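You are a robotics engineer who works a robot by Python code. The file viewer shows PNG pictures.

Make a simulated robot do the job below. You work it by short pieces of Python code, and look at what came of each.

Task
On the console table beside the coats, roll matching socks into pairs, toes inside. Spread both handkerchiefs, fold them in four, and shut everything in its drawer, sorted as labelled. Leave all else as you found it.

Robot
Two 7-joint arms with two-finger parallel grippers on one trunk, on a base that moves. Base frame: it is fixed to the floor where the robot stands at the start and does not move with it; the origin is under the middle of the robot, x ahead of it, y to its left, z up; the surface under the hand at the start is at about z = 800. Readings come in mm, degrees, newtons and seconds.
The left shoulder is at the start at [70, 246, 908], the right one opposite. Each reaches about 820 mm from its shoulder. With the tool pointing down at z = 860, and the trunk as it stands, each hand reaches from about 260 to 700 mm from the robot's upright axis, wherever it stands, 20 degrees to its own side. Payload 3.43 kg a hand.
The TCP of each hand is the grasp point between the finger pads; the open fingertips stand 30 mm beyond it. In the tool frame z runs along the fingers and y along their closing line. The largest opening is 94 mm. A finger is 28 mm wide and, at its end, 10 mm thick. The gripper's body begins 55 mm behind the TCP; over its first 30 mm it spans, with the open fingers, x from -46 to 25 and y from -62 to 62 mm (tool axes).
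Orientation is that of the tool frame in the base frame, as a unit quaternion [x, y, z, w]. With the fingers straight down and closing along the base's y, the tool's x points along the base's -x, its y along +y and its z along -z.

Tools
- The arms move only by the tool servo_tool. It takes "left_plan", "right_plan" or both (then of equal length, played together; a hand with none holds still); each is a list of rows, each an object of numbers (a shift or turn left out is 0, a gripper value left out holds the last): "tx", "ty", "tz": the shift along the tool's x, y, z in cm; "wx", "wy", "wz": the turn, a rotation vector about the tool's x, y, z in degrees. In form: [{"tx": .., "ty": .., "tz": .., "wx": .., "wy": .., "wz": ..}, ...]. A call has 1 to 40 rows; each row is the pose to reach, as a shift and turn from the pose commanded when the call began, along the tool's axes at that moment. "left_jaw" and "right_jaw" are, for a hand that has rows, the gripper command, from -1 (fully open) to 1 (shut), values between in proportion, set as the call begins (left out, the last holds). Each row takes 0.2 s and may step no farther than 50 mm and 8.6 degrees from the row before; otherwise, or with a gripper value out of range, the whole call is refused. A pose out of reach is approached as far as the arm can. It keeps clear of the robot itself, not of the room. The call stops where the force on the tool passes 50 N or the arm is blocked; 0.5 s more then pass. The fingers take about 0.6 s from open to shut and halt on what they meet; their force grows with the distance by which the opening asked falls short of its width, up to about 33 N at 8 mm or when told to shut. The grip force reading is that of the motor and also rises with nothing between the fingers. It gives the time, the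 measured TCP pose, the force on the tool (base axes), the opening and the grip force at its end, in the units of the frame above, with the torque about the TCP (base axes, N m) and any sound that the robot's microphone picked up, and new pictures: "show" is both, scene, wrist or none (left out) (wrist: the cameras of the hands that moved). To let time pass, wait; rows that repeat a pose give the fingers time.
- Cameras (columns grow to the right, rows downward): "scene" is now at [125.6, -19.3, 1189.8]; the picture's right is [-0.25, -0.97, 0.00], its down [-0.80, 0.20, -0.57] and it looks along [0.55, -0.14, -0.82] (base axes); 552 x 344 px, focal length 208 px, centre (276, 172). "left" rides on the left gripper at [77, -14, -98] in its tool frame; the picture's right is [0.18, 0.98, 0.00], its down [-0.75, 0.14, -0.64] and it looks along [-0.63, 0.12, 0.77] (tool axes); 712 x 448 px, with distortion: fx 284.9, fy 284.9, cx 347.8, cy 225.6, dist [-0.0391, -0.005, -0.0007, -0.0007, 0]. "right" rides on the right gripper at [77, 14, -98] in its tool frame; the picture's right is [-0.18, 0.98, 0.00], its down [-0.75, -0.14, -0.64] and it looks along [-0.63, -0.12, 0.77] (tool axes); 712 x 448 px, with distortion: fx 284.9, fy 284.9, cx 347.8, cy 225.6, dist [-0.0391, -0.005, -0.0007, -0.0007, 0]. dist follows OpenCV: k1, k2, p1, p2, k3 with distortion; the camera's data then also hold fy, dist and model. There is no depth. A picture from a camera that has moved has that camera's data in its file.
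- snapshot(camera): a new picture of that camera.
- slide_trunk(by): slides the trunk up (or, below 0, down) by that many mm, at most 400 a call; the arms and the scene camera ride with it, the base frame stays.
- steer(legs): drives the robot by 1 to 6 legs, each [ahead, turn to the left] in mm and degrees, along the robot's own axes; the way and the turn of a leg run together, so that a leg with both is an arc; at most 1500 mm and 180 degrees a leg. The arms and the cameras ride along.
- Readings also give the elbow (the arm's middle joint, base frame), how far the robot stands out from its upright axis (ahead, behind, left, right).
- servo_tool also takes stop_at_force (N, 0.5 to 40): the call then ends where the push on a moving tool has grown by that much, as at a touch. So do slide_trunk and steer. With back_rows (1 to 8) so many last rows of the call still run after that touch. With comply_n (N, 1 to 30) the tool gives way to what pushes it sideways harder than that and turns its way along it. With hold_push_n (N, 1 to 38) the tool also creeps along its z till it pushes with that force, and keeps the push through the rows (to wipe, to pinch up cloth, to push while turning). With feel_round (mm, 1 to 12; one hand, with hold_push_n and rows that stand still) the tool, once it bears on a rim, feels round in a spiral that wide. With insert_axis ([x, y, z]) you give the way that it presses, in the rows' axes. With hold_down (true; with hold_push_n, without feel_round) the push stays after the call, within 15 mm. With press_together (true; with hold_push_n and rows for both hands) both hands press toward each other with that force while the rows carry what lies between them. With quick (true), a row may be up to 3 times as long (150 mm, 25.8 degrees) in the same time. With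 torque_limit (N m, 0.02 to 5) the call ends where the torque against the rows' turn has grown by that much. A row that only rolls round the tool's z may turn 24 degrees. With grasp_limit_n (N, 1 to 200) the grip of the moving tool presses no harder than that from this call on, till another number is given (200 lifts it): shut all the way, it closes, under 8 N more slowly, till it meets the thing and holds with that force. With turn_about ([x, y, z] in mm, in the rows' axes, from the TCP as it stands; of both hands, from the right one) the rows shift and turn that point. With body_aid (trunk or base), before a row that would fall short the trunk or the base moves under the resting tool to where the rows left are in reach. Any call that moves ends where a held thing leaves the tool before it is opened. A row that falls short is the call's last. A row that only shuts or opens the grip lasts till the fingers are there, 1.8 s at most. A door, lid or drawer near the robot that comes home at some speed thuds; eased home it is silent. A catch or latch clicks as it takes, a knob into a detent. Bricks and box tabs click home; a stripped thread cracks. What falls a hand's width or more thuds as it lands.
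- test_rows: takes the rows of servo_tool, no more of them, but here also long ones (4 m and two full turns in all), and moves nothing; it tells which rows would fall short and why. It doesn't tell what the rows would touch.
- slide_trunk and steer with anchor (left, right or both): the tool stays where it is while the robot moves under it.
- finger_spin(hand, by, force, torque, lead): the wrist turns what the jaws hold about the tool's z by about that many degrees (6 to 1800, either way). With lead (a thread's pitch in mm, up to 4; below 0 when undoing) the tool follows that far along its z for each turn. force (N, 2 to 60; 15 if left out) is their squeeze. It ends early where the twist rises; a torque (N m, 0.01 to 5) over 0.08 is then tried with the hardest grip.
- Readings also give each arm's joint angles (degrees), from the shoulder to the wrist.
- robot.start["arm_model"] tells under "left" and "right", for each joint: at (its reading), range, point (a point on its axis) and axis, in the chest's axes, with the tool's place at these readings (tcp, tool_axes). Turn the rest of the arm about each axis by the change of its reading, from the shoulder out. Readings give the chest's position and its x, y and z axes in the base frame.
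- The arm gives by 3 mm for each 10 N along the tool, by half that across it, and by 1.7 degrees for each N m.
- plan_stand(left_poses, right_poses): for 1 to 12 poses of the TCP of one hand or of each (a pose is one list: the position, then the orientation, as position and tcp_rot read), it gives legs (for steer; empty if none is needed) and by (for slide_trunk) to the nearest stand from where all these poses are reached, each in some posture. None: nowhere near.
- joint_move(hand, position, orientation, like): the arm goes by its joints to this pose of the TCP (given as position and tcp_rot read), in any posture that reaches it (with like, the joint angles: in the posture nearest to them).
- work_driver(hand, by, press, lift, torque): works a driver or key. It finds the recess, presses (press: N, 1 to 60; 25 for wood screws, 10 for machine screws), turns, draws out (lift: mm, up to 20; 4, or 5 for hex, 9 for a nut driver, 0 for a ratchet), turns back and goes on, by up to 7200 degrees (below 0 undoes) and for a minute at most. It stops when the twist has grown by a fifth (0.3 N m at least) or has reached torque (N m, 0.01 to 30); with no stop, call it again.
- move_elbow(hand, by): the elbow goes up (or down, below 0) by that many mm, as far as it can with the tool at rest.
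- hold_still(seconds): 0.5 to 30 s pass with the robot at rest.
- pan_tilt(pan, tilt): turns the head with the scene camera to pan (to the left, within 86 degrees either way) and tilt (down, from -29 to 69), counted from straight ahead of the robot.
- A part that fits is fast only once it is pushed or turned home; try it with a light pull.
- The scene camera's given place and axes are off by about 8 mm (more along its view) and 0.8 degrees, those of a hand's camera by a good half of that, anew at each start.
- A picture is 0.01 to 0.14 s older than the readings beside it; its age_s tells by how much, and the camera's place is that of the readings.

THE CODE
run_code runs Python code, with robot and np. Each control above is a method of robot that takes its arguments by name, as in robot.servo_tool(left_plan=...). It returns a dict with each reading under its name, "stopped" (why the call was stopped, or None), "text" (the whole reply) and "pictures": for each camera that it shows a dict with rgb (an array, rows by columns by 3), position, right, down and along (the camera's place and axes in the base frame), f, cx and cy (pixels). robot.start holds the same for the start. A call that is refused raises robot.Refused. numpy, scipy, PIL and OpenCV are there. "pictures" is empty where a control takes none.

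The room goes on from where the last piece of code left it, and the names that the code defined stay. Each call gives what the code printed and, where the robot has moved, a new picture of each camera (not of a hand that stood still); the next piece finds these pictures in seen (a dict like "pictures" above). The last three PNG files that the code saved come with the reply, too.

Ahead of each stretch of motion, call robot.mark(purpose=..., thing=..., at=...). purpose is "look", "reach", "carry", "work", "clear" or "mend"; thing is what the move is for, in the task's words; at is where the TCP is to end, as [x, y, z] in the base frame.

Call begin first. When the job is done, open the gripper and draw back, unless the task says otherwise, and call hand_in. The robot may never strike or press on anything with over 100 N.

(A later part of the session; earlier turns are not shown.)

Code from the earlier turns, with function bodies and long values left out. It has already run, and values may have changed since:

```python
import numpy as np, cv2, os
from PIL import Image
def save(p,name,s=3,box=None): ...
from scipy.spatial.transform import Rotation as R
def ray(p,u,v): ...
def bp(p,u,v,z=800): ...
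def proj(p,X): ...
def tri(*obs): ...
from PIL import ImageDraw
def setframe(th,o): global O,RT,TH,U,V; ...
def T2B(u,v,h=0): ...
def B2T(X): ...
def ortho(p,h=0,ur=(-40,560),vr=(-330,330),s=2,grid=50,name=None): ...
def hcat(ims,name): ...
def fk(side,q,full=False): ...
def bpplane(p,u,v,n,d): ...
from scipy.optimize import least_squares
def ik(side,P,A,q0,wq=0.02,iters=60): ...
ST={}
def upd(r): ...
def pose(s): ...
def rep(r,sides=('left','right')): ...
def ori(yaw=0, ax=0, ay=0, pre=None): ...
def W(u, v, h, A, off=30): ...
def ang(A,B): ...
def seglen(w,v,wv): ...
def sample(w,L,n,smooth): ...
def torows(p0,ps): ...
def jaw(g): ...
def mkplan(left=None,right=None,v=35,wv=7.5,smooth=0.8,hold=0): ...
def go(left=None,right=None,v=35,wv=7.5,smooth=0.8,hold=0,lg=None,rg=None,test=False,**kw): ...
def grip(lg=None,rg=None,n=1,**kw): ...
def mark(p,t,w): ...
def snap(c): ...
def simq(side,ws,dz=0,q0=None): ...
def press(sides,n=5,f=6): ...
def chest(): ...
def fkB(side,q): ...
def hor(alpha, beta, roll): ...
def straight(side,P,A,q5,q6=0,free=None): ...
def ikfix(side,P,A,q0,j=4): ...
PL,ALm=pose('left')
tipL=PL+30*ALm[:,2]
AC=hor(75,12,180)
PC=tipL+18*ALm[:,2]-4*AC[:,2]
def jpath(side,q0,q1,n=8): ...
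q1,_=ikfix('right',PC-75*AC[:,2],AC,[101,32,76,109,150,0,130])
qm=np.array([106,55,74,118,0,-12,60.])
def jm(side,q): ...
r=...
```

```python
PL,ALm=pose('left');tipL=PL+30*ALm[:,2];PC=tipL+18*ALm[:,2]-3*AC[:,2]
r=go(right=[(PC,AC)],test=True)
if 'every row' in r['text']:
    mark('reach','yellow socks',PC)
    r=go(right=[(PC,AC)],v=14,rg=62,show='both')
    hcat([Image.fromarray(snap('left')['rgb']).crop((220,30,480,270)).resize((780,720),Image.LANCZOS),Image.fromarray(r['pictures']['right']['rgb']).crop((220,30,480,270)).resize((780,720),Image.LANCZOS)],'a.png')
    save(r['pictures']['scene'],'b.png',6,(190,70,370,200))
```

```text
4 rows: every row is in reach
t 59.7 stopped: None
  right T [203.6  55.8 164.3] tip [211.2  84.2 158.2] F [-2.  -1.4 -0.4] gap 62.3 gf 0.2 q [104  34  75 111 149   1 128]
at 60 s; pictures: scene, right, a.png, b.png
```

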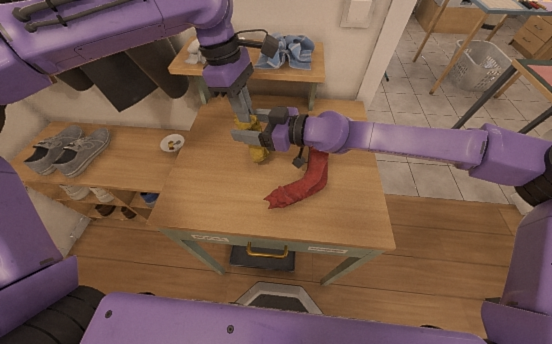

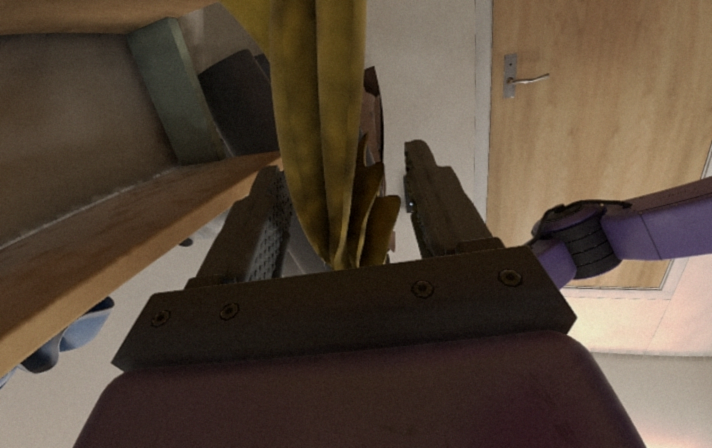

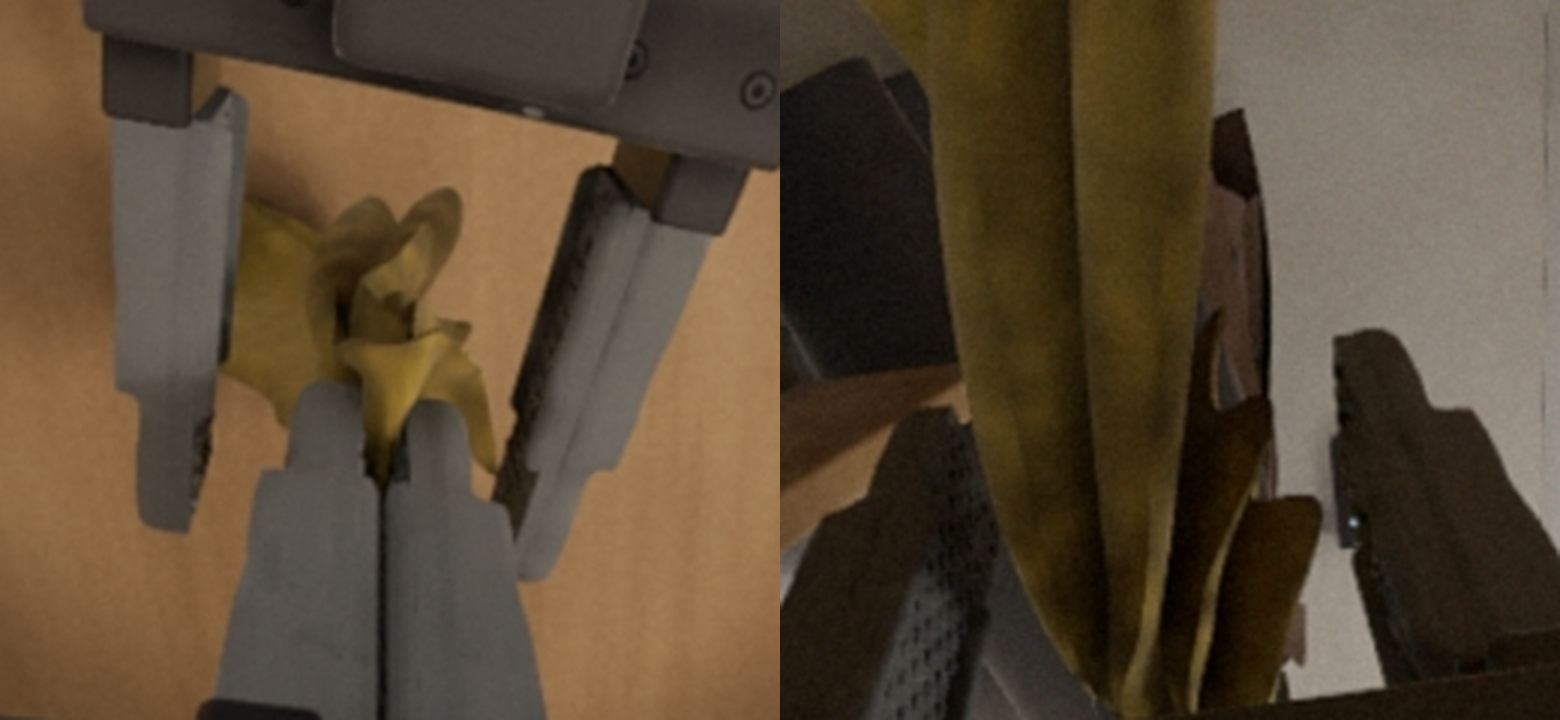

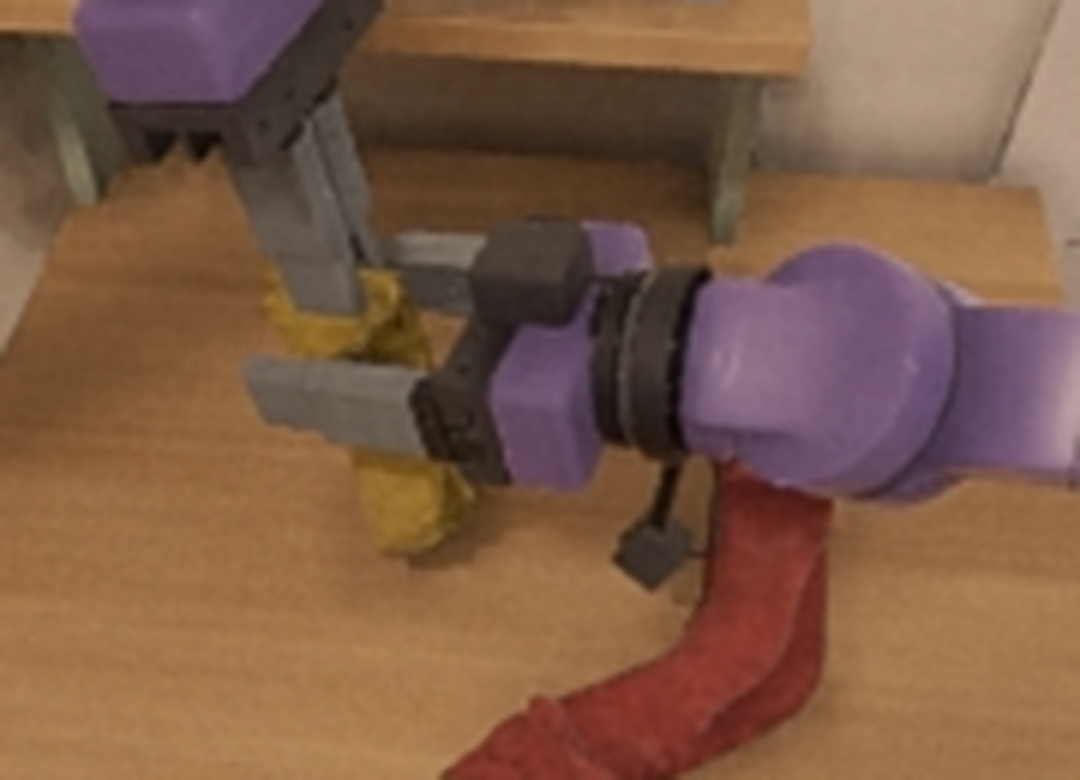

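```python
mark('work','yellow socks',pose('right'))
r=grip(rg=0,n=2,grasp_limit_n=12)
PL,ALm=pose('left')
wl=[(PL-25*ALm[:,2],ALm),W(200,205,215,ori(70,0,25))]
mark('clear','yellow socks',wl[-1])
r=grip(lg=26,n=1)
r=go(wl,v=30,show='both')
def zoom(p,X,half,size=700):
    c=proj(p,X)[0];return Image.fromarray(p['rgb']).crop((int(c[0]-half),int(c[1]-half),int(c[0]+half),int(c[1]+half))).resize((size,size),Image.LANCZOS)
def look(X,name='a.png',hs=(60,110,130),cams=('scene','left','right'),size=600):
    global LAST
    LAST={c:snap(c) for c in cams}
    hcat([zoom(LAST[c],X,h,size) for c,h in zip(cams,hs)],name)
look(pose('right')[0])
```

```text
t 63.8 stopped: None
  right T [204.1  56.  164.6] tip [211.6  84.4 158.4] F [-3.2 -1.5  0.4] gap 11.9 gf 9.6 q [104  34  74 111 149   1 128]
t 64.7 stopped: None
  left T [207.9  68.8 210.7] tip [206.1  62.7 181.4] F [ 0.6  0.  -0.4] gap 25.7 gf 0.0 q [ 131   36   68   93  -16 -103  158]
t 67.4 stopped: None
  left T [203.9 216.7 241.7] tip [199.6 204.8 214.5] F [ 0.9 -0.3 -0.2] gap 25.7 gf 0.0 q [ 135   56   63   88   -1 -120  144]
at 70 s; pictures: scene, right, left, a.png
```

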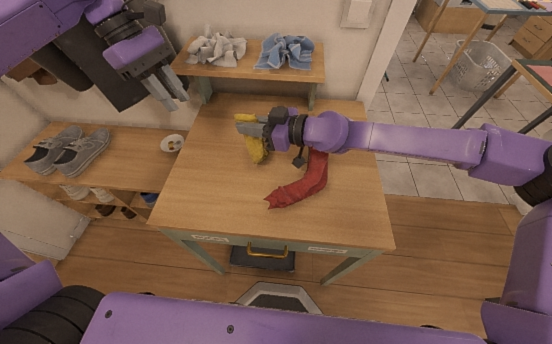

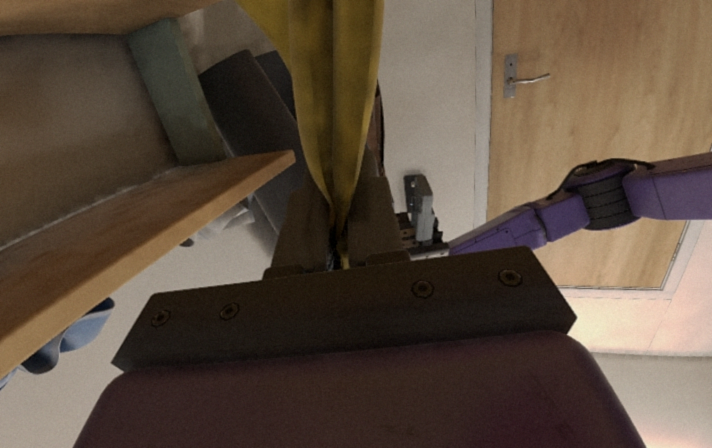

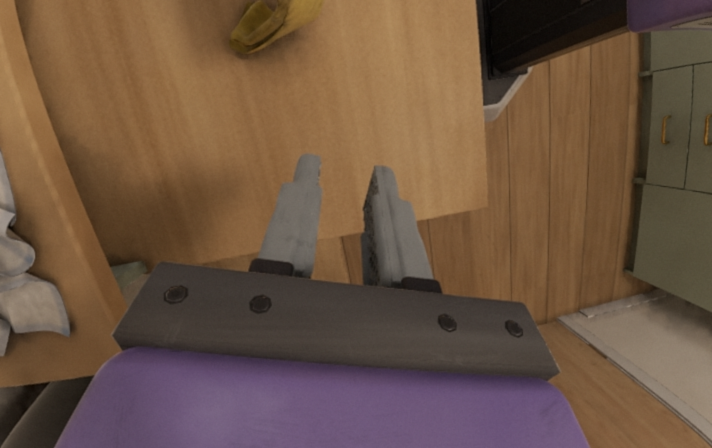

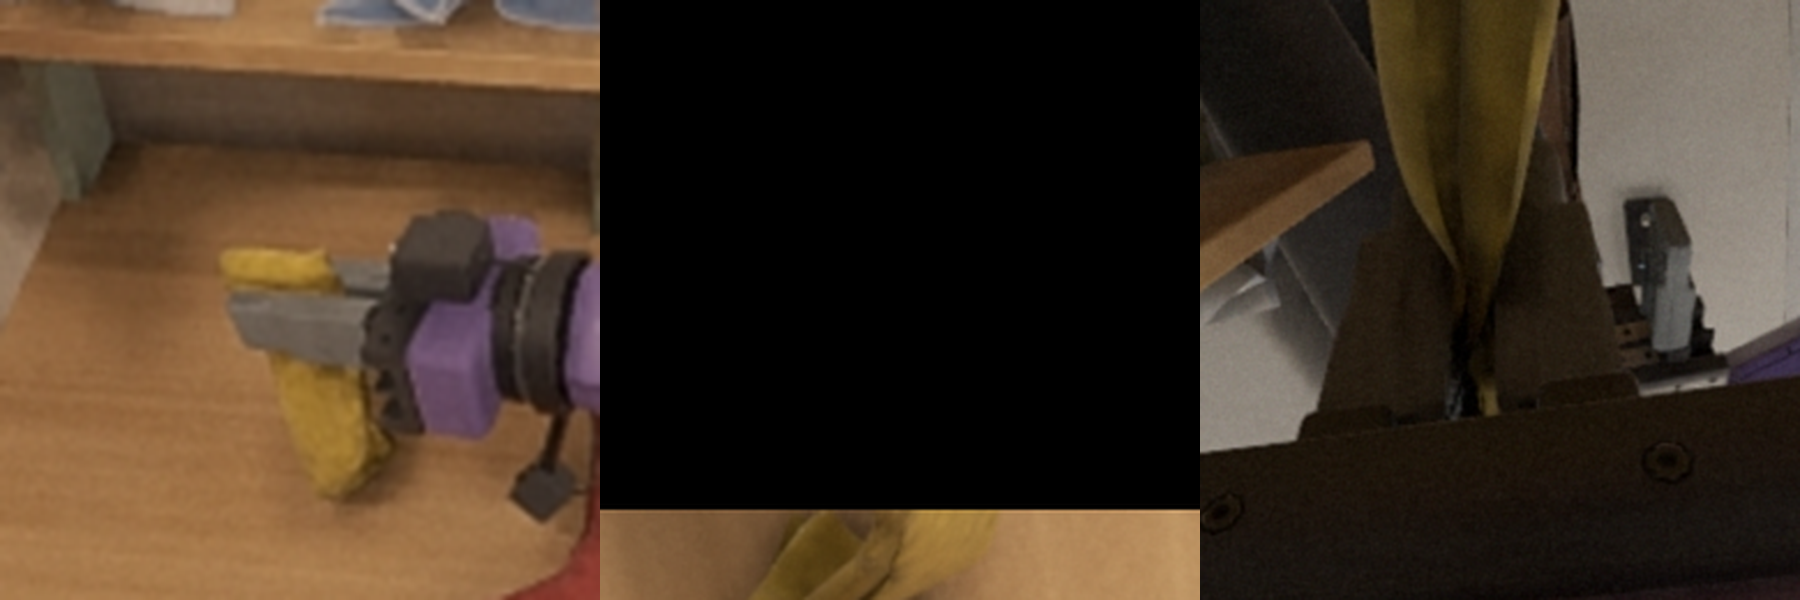

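```python
r=robot.test_rows(right_plan=[{'wz':-20*i} for i in range(1,28)]);print(r['text'])
def spin(side,deg,step=18,**kw):
    n=int(np.ceil(abs(deg)/step));out=None
    k=np.arange(1,n+2);wt=np.minimum(1,np.minimum(k-.2,n+1.8-k)/1.5);a=np.cumsum(wt)/wt.sum()*deg
    return rep(robot.servo_tool(**{side+'_plan':[{'wz':float(x)} for x in a]},**kw),(side,))
mark('work','yellow socks',pose('right'))
r=spin('right',-170)
look(pose('right')[0],hs=(55,130),cams=('scene','right'),size=800)
```

```text
Traceback (most recent call last):
  File "code28", line 2, in <module>
    r=robot.test_rows(right_plan=[{'wz':-20*i} for i in range(1,28)]);print(r['text'])
Refused: -420 is not a number from -400 to 400
at 70 s; pictures: none, as the robot has not moved
```

```python
r=robot.test_rows(right_plan=[{'wz':-20*i} for i in range(1,21)]);print(r['text'])
def spin(side,deg,step=18,**kw):
    n=int(np.ceil(abs(deg)/step));out=None
    k=np.arange(1,n+2);wt=np.minimum(1,np.minimum(k-.2,n+1.8-k)/1.5);a=np.cumsum(wt)/wt.sum()*deg
    return rep(robot.servo_tool(**{side+'_plan':[{'wz':float(x)} for x in a]},**kw),(side,))
mark('work','yellow socks',pose('right'))
r=spin('right',-170)
look(pose('right')[0],hs=(55,130),cams=('scene','right'),size=800)
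```

```text
right hand would fall short: row 18 (row 18: joint 7 at its end (1 is at the shoulder); short by 2.0 mm and 7.0 degrees; another posture of the arm reaches the last pose; with body_aid the robot looks for a place from which the rows are in reach)
t 78.4 stopped: None
  right T [204.1  56.5 164.6] tip [211.8  84.8 158.4] F [-2.1 -1.1 -0.6] gap 11.3 gf 11.9 q [ 96  36  83 111  90   8   8]
at 79 s; pictures: scene, right, a.png
```

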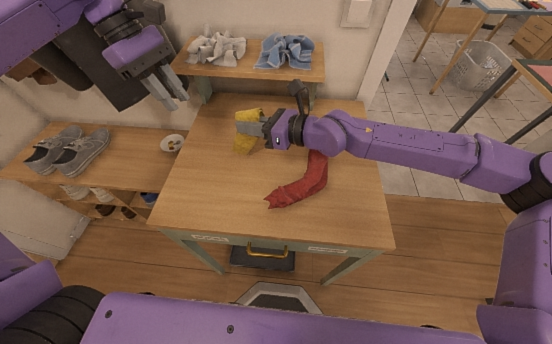

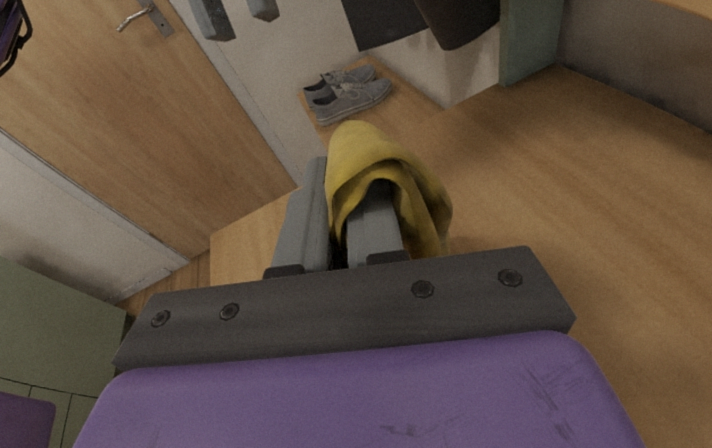

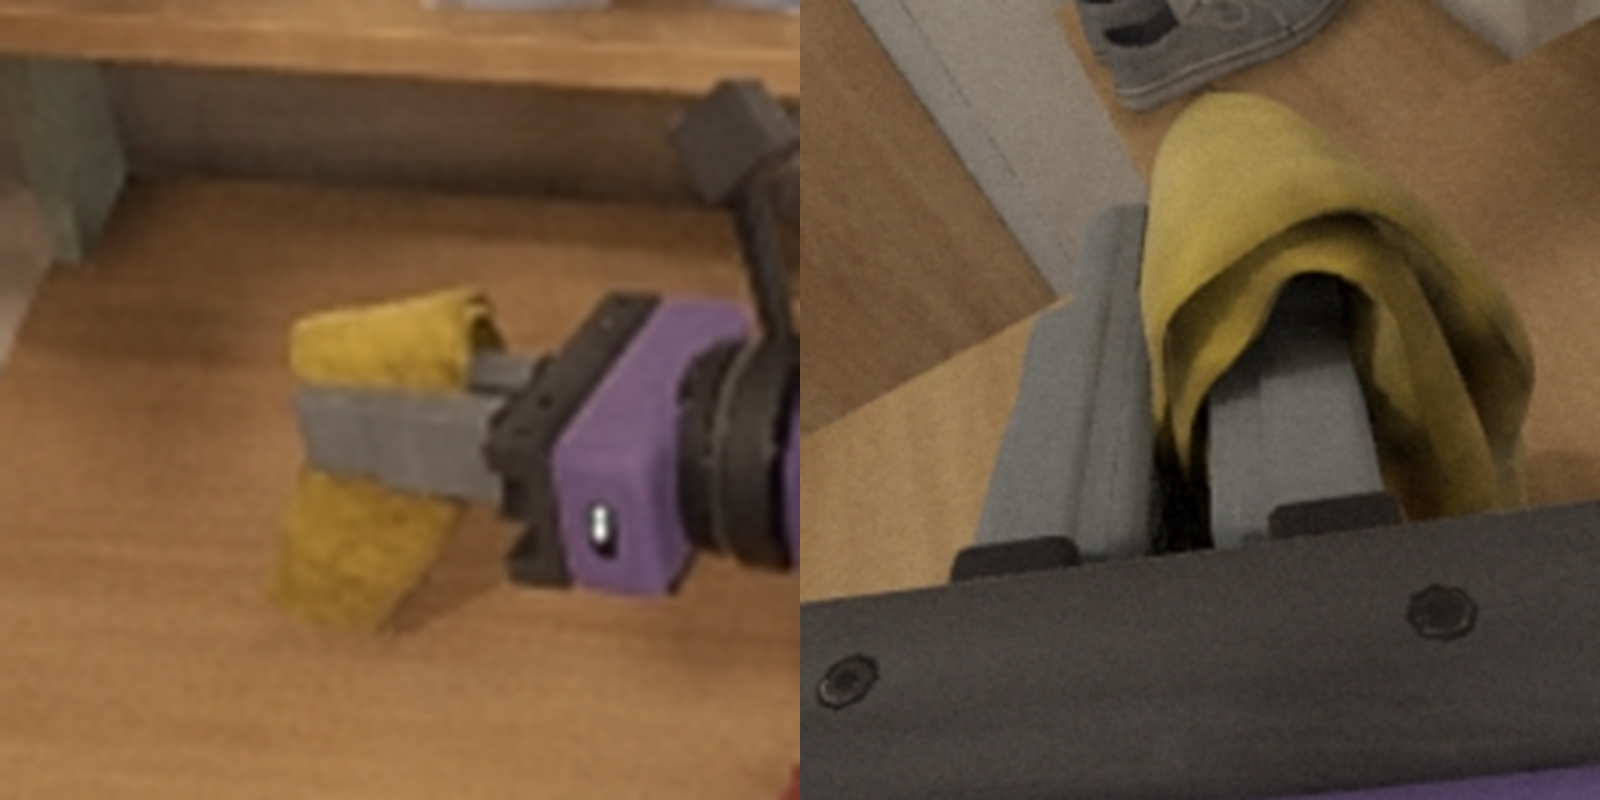

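```python
P0,A0=pose('right')
ws=[(T2B(204,56,164+50*t),hor(75,12-30*min(1,t*2.2),10-165*t)) for t in np.linspace(0.125,1,8)]
simq('right',ws)
r=go(right=ws,test=True)
save(snap('left'),'a.png',4,(150,0,450,150));save(LAST['scene'],'b.png',8,(200,80,330,180))
```

```text
right [ 91  36  84 111  77  -2   2] err 0 0 elbow [  38.1 -440.4  215.1] wrist [ 155.  -127.1  182.7]
right [ 79  36  94 111  66  -5 -14] err 0 0 elbow [  33.7 -440.1  164.3] wrist [ 155.  -127.   161.6]
right [ 68  34 101 109  56 -10 -30] err 0 0 elbow [  26.5 -432.3  122.5] wrist [ 156.1 -123.   140.8]
right [ 62  32 107 108  47 -13 -45] err 0 0 elbow [  20.1 -423.1   95.5] wrist [ 157.3 -118.5  130.3]
right [ 60  32 110 109  38 -11 -58] err 0 0 elbow [  18.4 -420.7   89.7] wrist [ 157.3 -118.6  136.6]
right [ 59  31 112 109  29  -9 -71] err 0 0 elbow [  17.5 -418.5   85.7] wrist [ 157.3 -118.6  142.8]
right [ 58  31 113 109  19  -8 -82] err 0 0 elbow [  17.2 -416.6   83.2] wrist [ 157.3 -118.6  149.1]
right [ 58  30 115 109  10  -7 -94] err 0 0 elbow [  17.4 -414.9   81.9] wrist [ 157.3 -118.6  155.3]
25 rows: every row is in reach
at 79 s; pictures: scene, a.png, b.png
```

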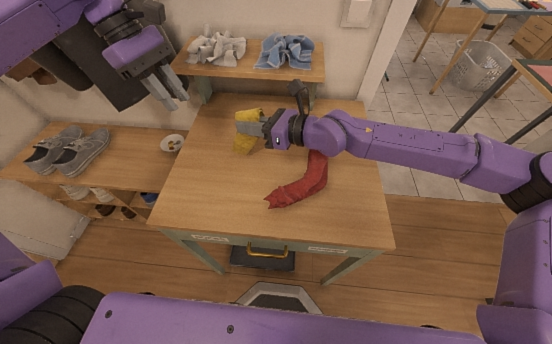

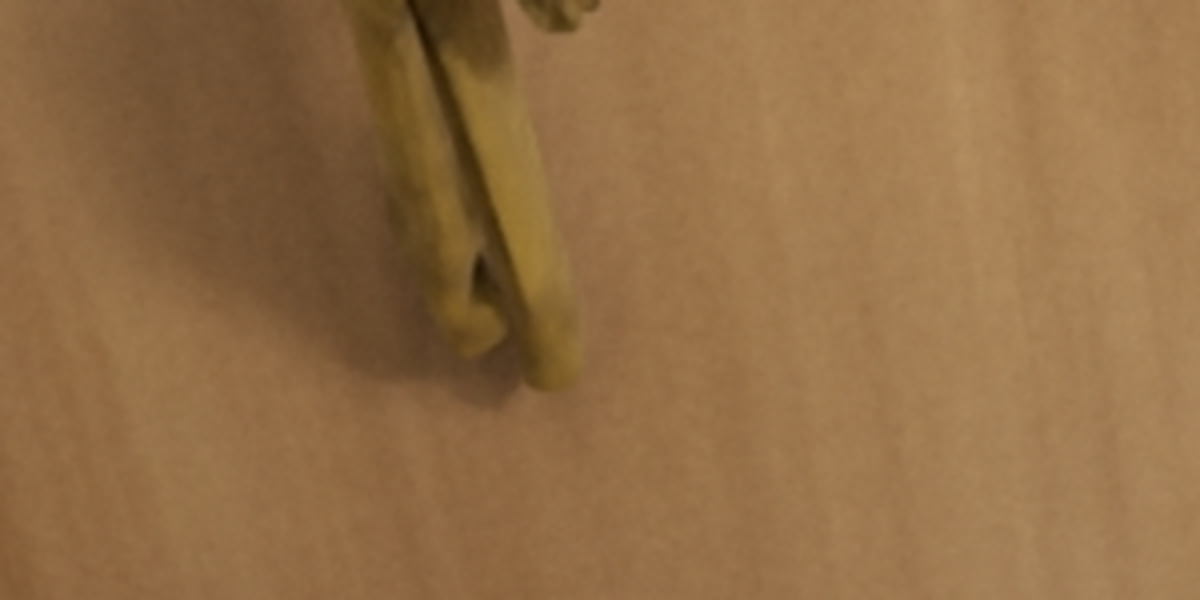

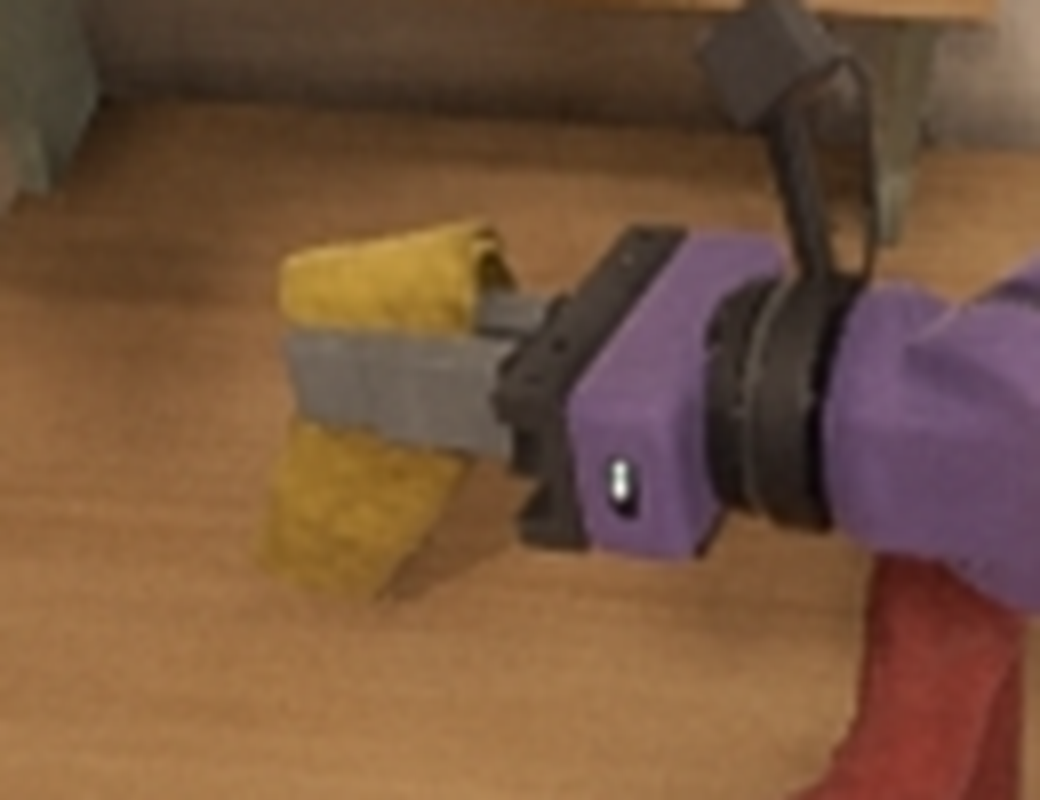

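```python
Lp=snap('left');Sp=LAST['scene']
X,e=tri((Lp,287,96),(Sp,232.5,149));print(B2T(X),e,'in tool',A0.T@(X-P0))
im=Image.fromarray(Sp['rgb']).crop((200,80,330,180)).resize((1040,800),Image.LANCZOS);d=ImageDraw.Draw(im)
for z in (-55,-25,0,30):
    pts=[P0+A0[:,2]*z+A0[:,1]*25*np.sign(A0[:,1]@U)-np.array([0,0,k]) for k in (0,50,100,140)]
    c=(proj(Sp,pts)-[200,80])*8;d.line([tuple(x) for x in c],fill=(0,255,255))
    for x in c:d.ellipse([x[0]-3,x[1]-3,x[0]+3,x[1]+3],fill=(0,0,255))
im.save('a.png')
```

```text
[236.4 127.   34.2] [1.413261926291986, 1.4132619262920172] in tool [-108.2   31.2  101.7]
at 79 s; pictures: a.png
```

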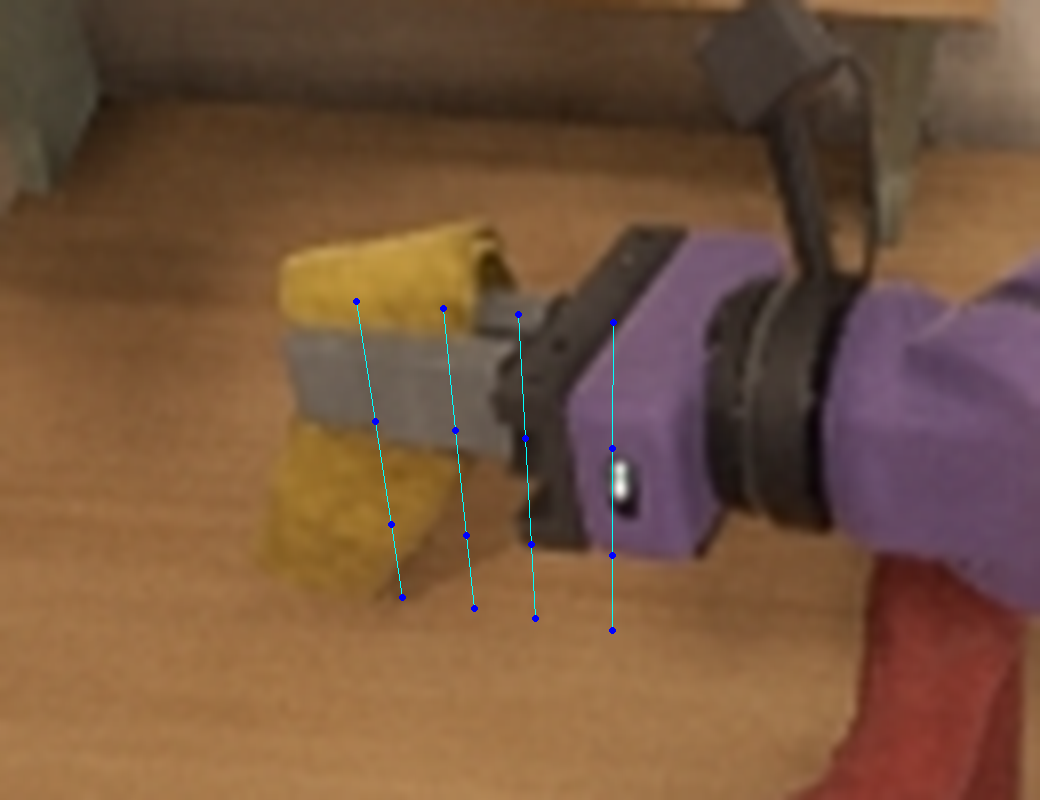

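```python
ws=[(T2B(200,52,215),hor(75,-12,5)),(T2B(195,46,270),hor(75,-34,-5)),(T2B(195,46,272),hor(75,-35,-50))]
simq('right',ws)
r=go(right=ws,test=True)
if 'every row' in r['text']:
    mark('work','yellow socks',ws[-1]);r=go(right=ws);print(B2T(ST['right_elbow']))
    look(pose('right')[0],hs=(65,150),cams=('scene','right'),size=800)
```

```text
right [ 81  37  94 112  83 -13  11] err 0 0 elbow [  34.2 -442.1  173.9] wrist [ 151.8 -127.5  175.5]
right [ 72  32 101 109  83 -32   4] err 0 0 elbow [  37.6 -419.8  134.4] wrist [ 154.2 -106.2  163.8]
right [ 69  31 104 109  80 -31 -40] err 0 0 elbow [  35.9 -415.9  123.5] wrist [ 154.8 -104.3  163. ]
14 rows: every row is in reach
t 82.0 stopped: None
  right T [194.9  45.4 271.9] tip [201.2  69.1 289.2] F [-0.7 -1.3 -2. ] gap 11.3 gf 12.6 q [ 78  32  94 109  91 -39 -41]
[  43.6 -421.2  160. ]
at 82 s; pictures: scene, right, a.png
```

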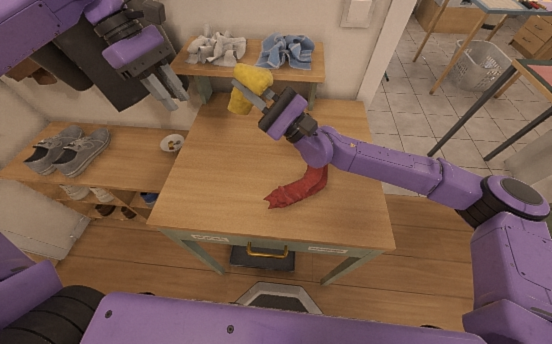

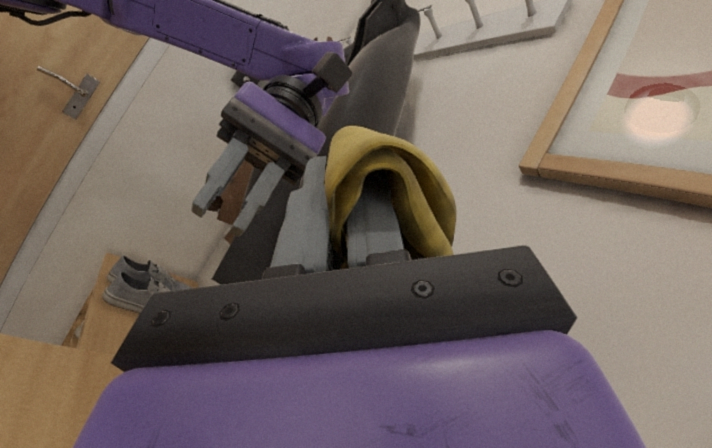

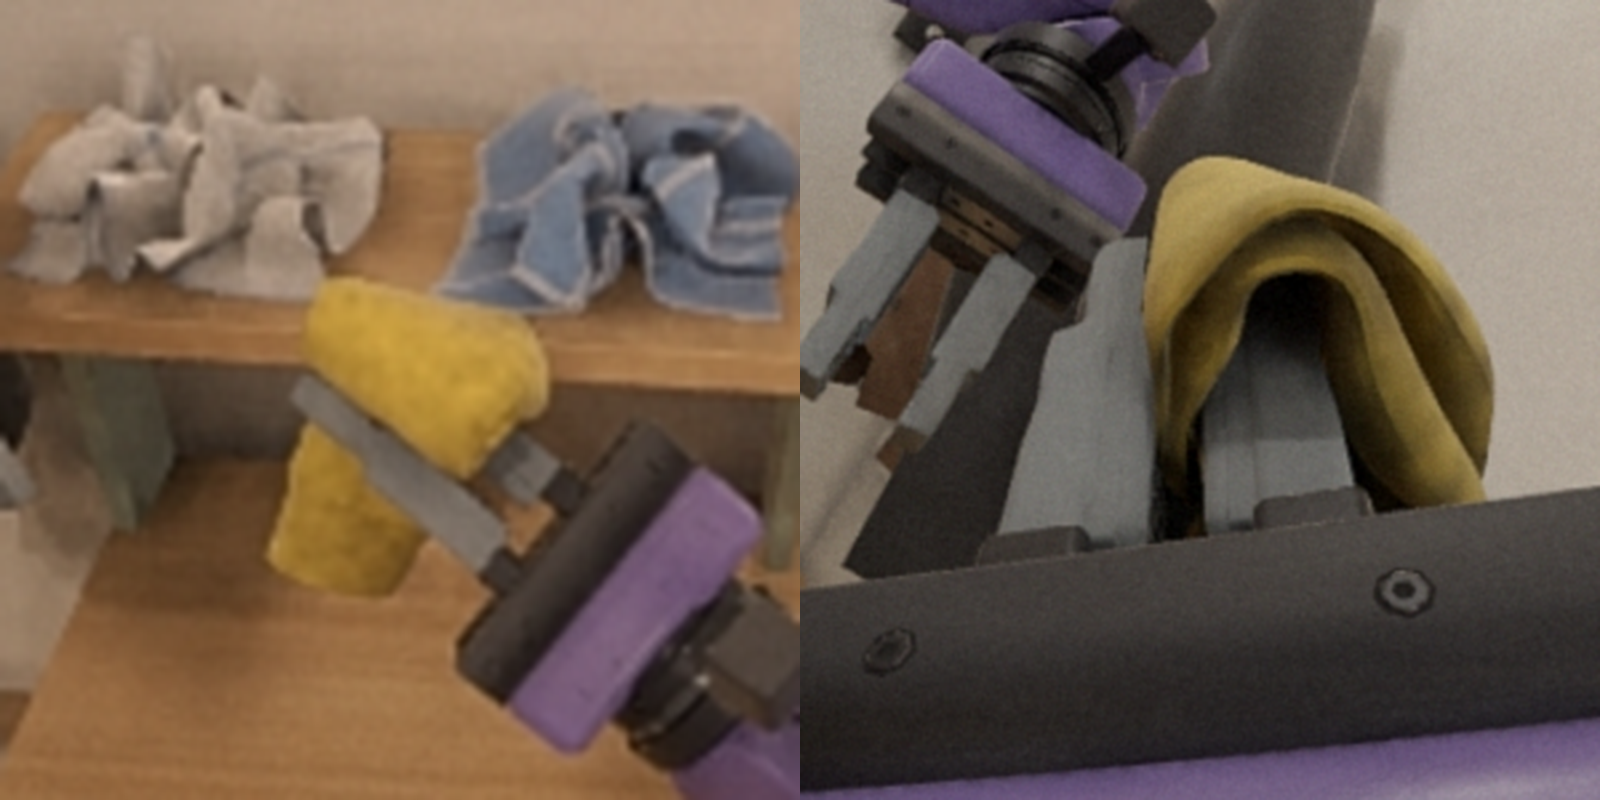

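```python
mark('work','yellow socks',pose('right'))
r=spin('right',-125,step=14);print(B2T(ST['right_elbow']))
look(pose('right')[0],hs=(65,150),cams=('scene','right'),size=800)
```

```text
t 84.7 stopped: None
  right T [195.2  46.  271.6] tip [201.5  69.8 288.8] F [-1.  -0.7 -2.2] gap 11.2 gf 11.7 q [  79   32   93  108   92  -40 -166]
[  44.8 -421.8  165. ]
at 87 s; pictures: scene, right, a.png
```

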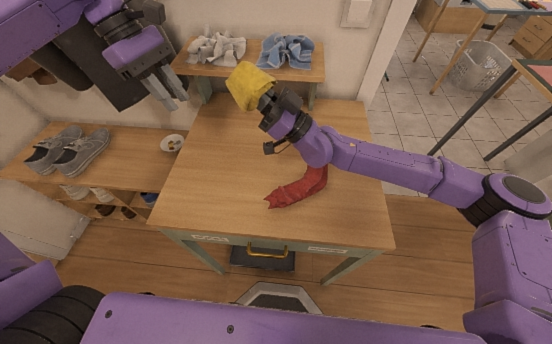

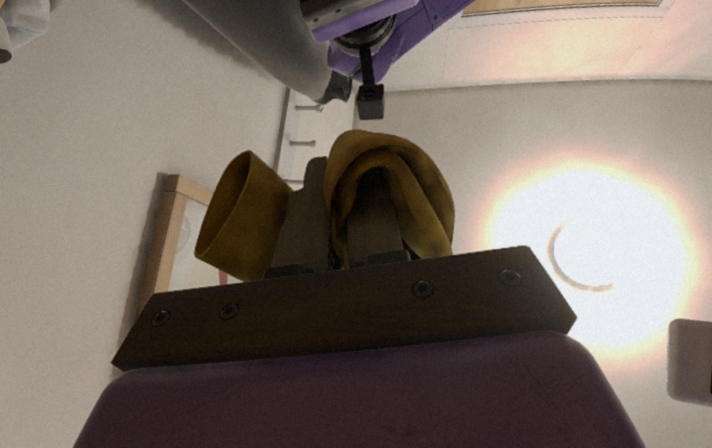

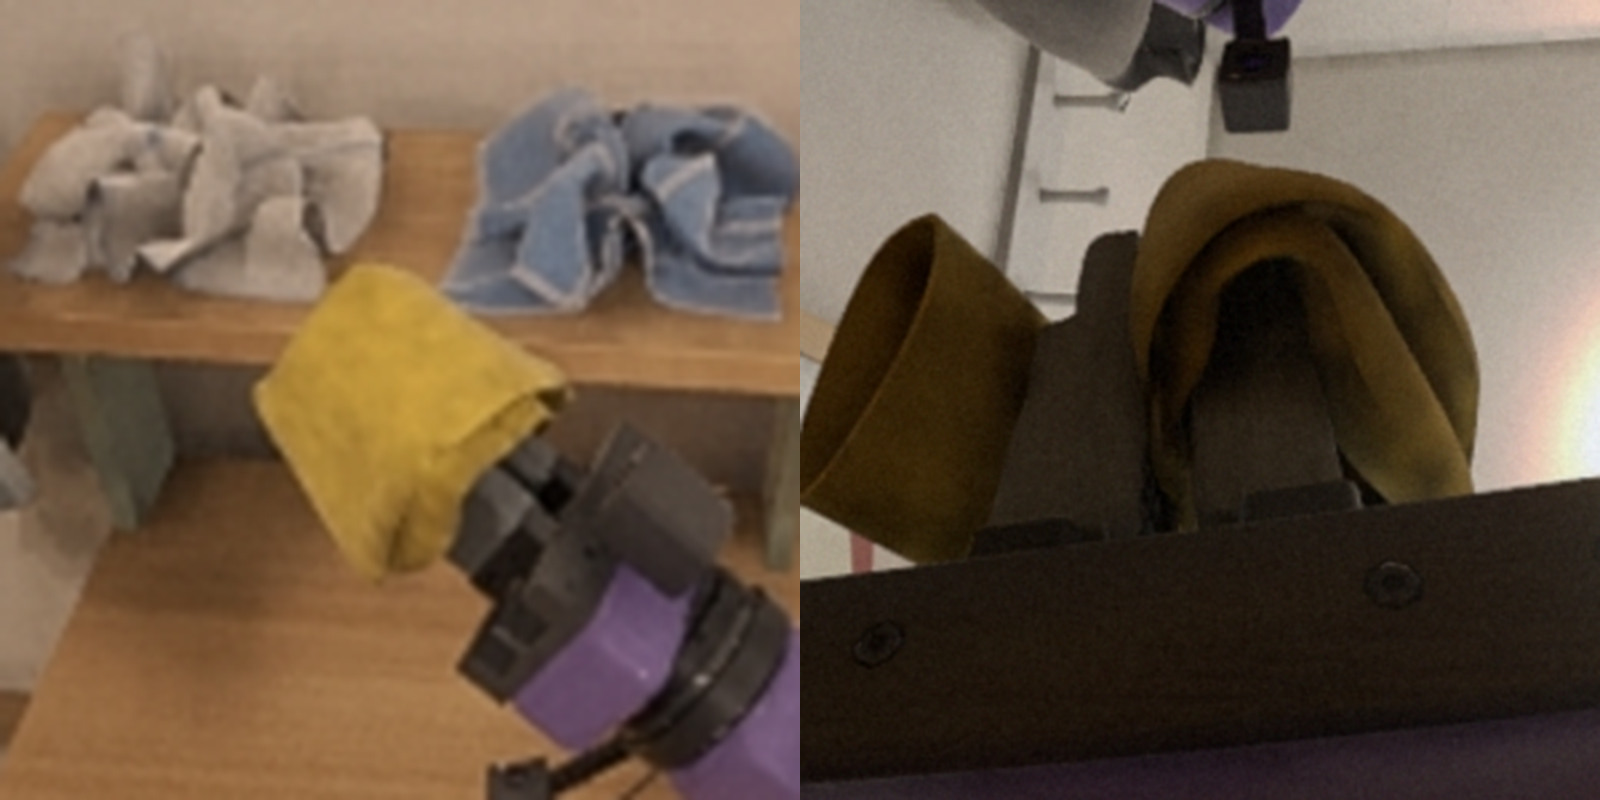

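```python
AC=hor(75,8,180);PC=T2B(200,56,235)
qa,c=ikfix('right',PC,AC,[104,34,74,111,145,1,128]);print(qa,c)
jpath('right',ST['right_joint angles'],qa,5)
mark('mend','yellow socks',PC)
r=jm('right',qa)
look(pose('right')[0]-[0,0,40],hs=(65,150),cams=('scene','right'),size=800)
```

```text
[109.3  35.5  78.1 111.6 145.    2.9 137.7] 7.201153490341538e-09
[  79   32   93  108   92  -40 -166] tip [201.2  70.1 289.5] cam [166.   23.4 143.7] wrist [ 155.  -104.1  163.3] z [21. 79. 57.]
[  85   33   90  109  103  -32 -105] tip [218.7  80.8 279. ] cam [ 96.8   3.2 217.3] wrist [ 155.7 -106.9  183. ] z [29. 85. 44.]
[ 91  33  87 110 113 -23 -44] tip [228.2  87.6 265.2] cam [143.9 -37.5 308.9] wrist [ 155.7 -110.5  202.6] z [33. 90. 28.]
[ 97  34  84 110 124 -14  16] tip [229.3  90.3 250.6] cam [246.  -59.3 295.8] wrist [ 155.  -114.8  222.2] z [34. 93. 13.]
[103  35  81 111 134  -6  77] tip [222.3  89.  238.3] cam [258.8 -58.4 198.2] wrist [ 153.6 -119.9  241.8] z [31. 95. -2.]
[109  36  78 112 145   3 138] tip [207.7  84.7 230.8] cam [158.1 -46.2 159.5] wrist [ 151.3 -125.8  261.5] z [ 26.  96. -14.]
Traceback (most recent call last):
  File "code34", line 6, in <module>
    r=jm('right',qa)
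  File "code25", line 4, in jm
    return rep(robot.joint_move(hand=side,position=[float(x) for x in P],orientation=[float(x) for x in R.from_matrix(A).as_quat()],like=[float(x) for x in q]),(side,))
               ~~~~~~~~~~~~~~~~^^^^^^^^^^^^^^^^^^^^^^^^^^^^^^^^^^^^^^^^^^^^^^^^^^^^^^^^^^^^^^^^^^^^^^^^^^^^^^^^^^^^^^^^^^^^^^^^^^^^^^^^^^^^^^^^^^^^^^^^^^^^^^^^
Refused: it found no way there; nothing moved
at 87 s; pictures: scene
```

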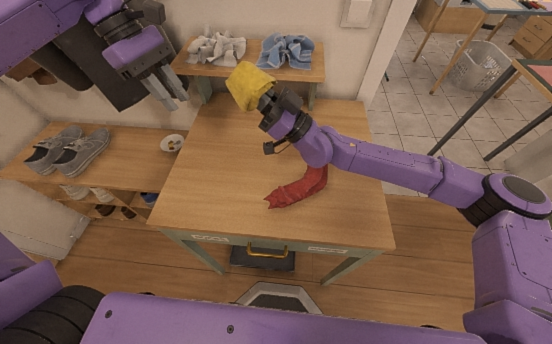

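```python
mark('mend','yellow socks',PC)
r=spin('right',285,step=22)
r=go(right=[(PC,AC)],wv=8)
print(ang(pose('right')[1],AC))
look(pose('right')[0]-[0,0,40],hs=(65,150),cams=('scene','right'),size=800)
```

```text
t 90.2 stopped: None
  right T [195.1  45.8 272.1] tip [201.4  69.6 289.2] F [-0.1 -1.1 -2.3] gap 11.2 gf 11.7 q [ 77  32  95 109  90 -38 119]
t 93.6 stopped: None
  right T [199.9  55.9 235.5] tip [207.5  84.6 231.3] F [-1.7 -1.6 -0.7] gap 11.2 gf 12.2 q [110  36  78 112 146   3 137]
0.2625377791271275
at 94 s; pictures: scene, right, a.png
```

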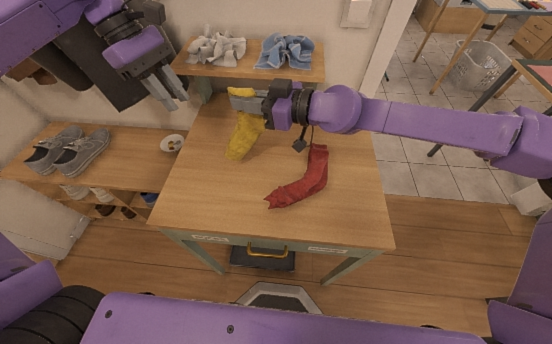

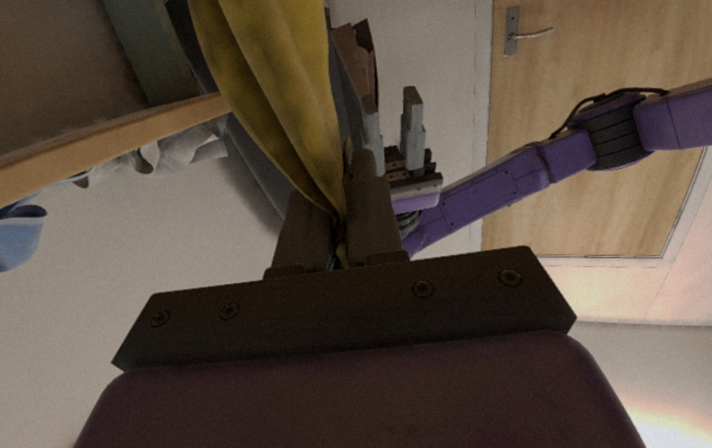

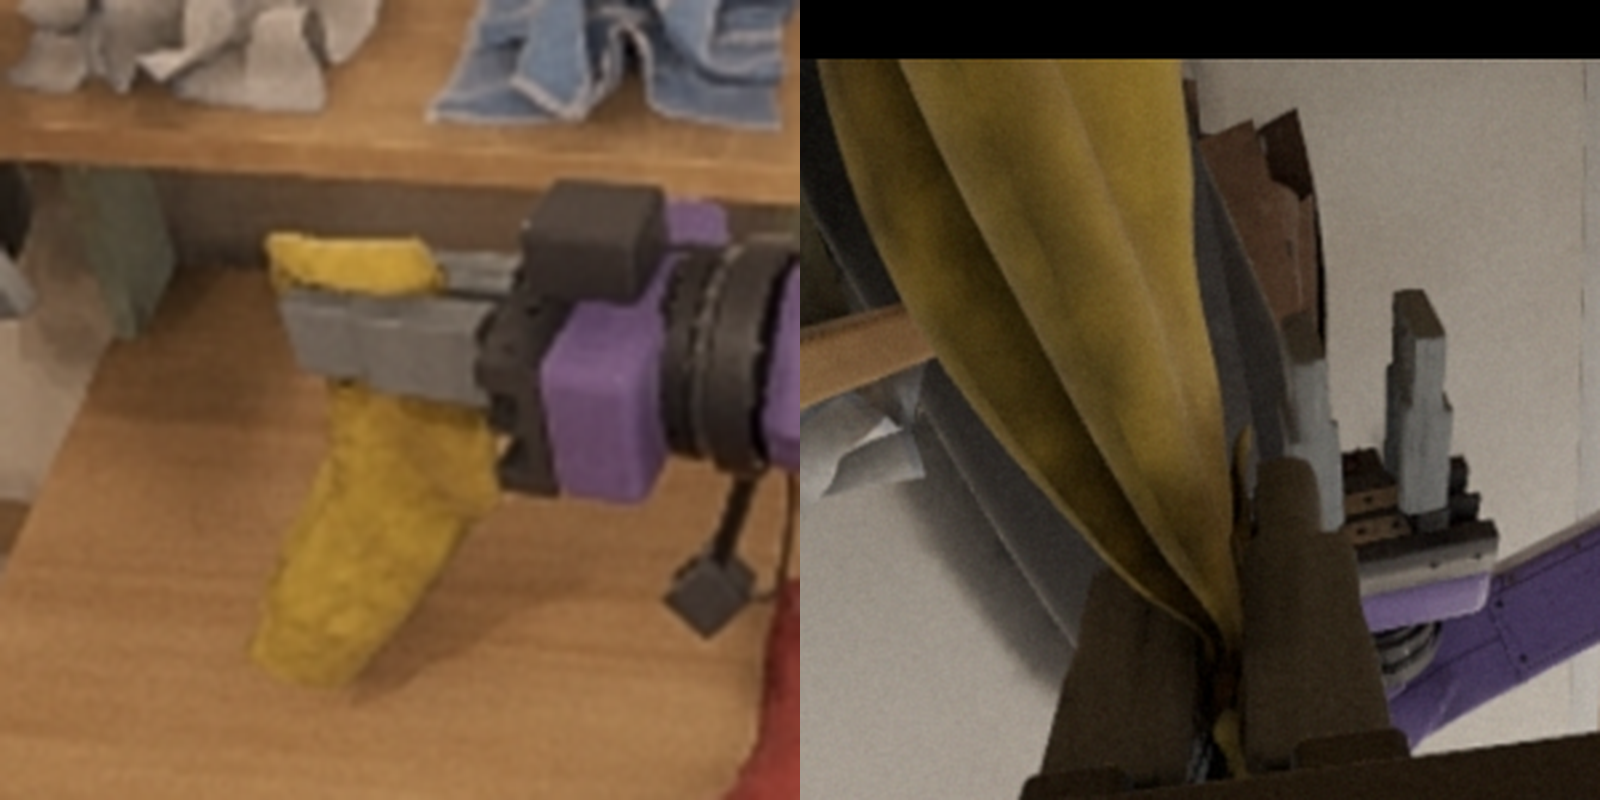

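```python
PR,ARm=pose('right');AL2=ori(75,0,8)
tip=PR+3*ARm[:,2]-18*ARm[:,0]
w1=(tip-30*AL2[:,2]-35*AL2[:,2],AL2);w2=(tip-30*AL2[:,2],AL2)
r=go([w1,w2],test=True)
if 'every row' in r['text']:
    mark('mend','yellow socks',w2)
    r=go([w1,w2],v=25,lg=36,hold=1,show='wrist')
    save(r['pictures']['left'],'a.png',4,(220,40,480,260))
```

```text
8 rows: every row is in reach
t 96.5 stopped: None
  left T [202.7  65.7 283.6] tip [201.5  61.5 253.9] F [ 0.5 -0.1 -0.4] gap 35.8 gf 0.1 q [ 145   27   57   84    0 -110  155]
at 97 s; pictures: scene, left, a.png
```

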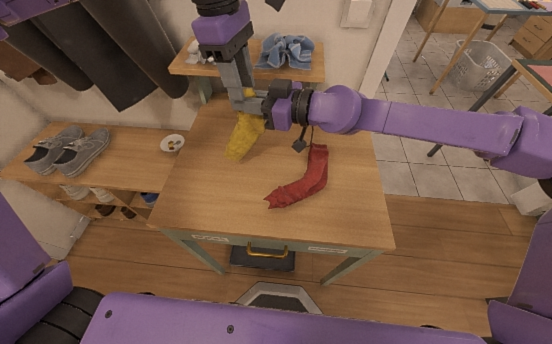

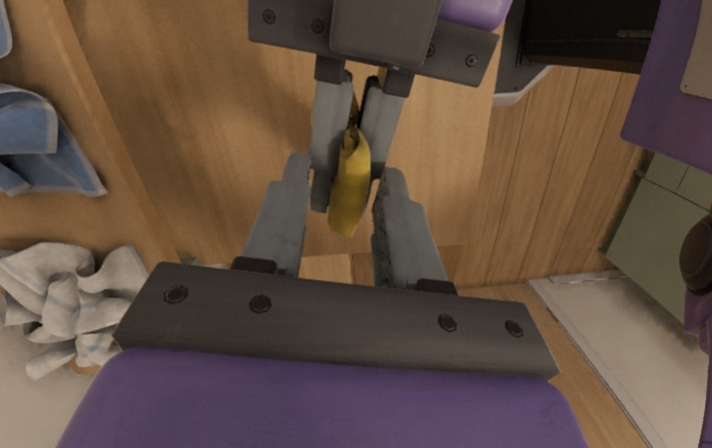

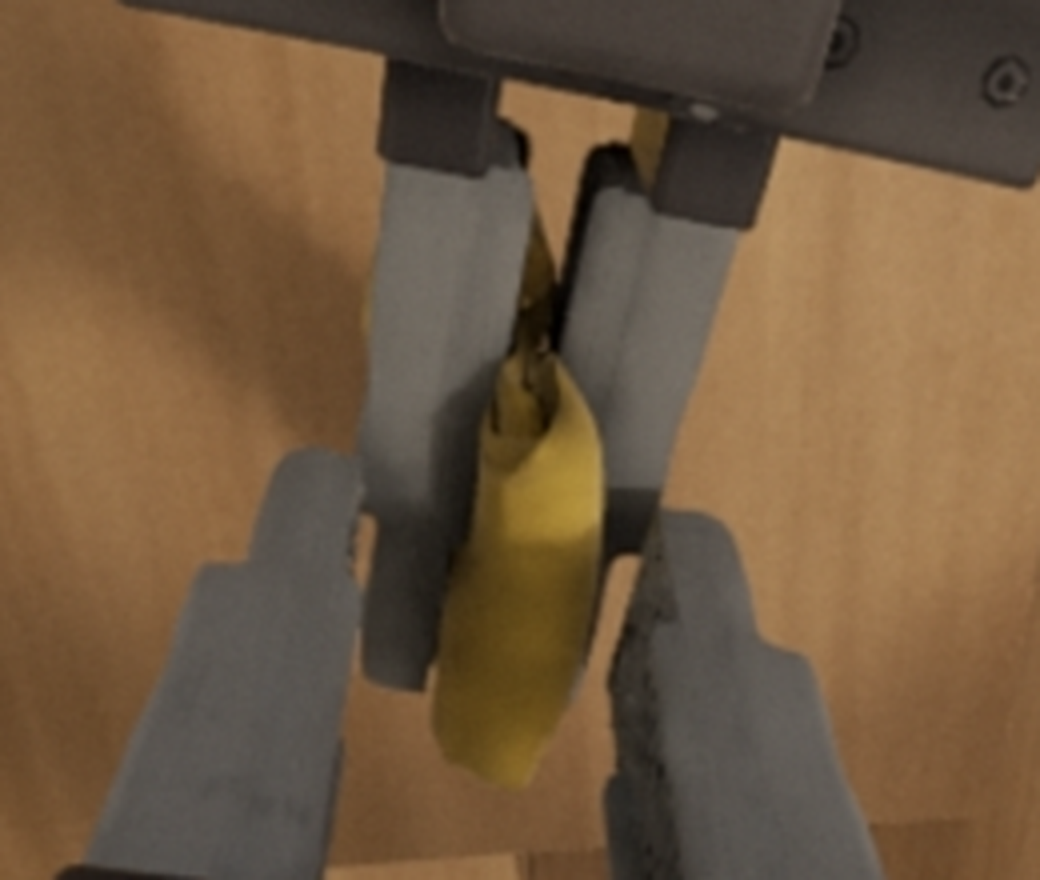

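```python
mark('mend','yellow socks',pose('left'))
r=grip(lg=0,n=2,grasp_limit_n=15)
r=grip(rg=42,n=1)
PR,ARm=pose('right')
r=go(right=[(PR-115*ARm[:,2],ARm)],v=30)
AL3=ori(65)
wl=[W(245,120,215,ori(70,0,4)),W(200,125,140,AL3),W(120,130,62,AL3),W(72,138,48,AL3)]
r=go(wl,test=True)
if 'every row' in r['text']:
    mark('mend','yellow socks',wl[-1])
    r=go(wl,v=25,show='both')
    look(pose('left')[0]+[40,0,-40],hs=(70,150),cams=('scene','left'),size=800)
```

```text
t 98.5 stopped: None
  left T [202.5  65.4 282.9] tip [201.2  61.3 253.2] F [0.3 0.2 0.3] gap 5.8 gf 16.0 q [ 145   27   57   84    0 -110  155]
t 99.1 stopped: None
  right T [199.5  56.  235.1] tip [207.2  84.6 230.9] F [-1.3 -1.3 -0.5] gap 42.1 gf 0.2 q [110  36  78 112 146   3 137]
t 101.2 stopped: None
  right T [170.7 -53.8 250.6] tip [178.3 -25.1 246.4] F [-1.8 -1.   0.1] gap 42.1 gf 0.1 q [106  59  85 125 140  17 132]
11 rows: every row is in reach
t 104.8 stopped: None
  left T [ 73.  138.2  77.4] tip [ 73.1 138.1  47.4] F [0.8 0.6 0.4] gap 5.6 gf 15.6 q [145  54  46 136 -41 -87 156]
at 105 s; pictures: scene, right, left, a.png
```

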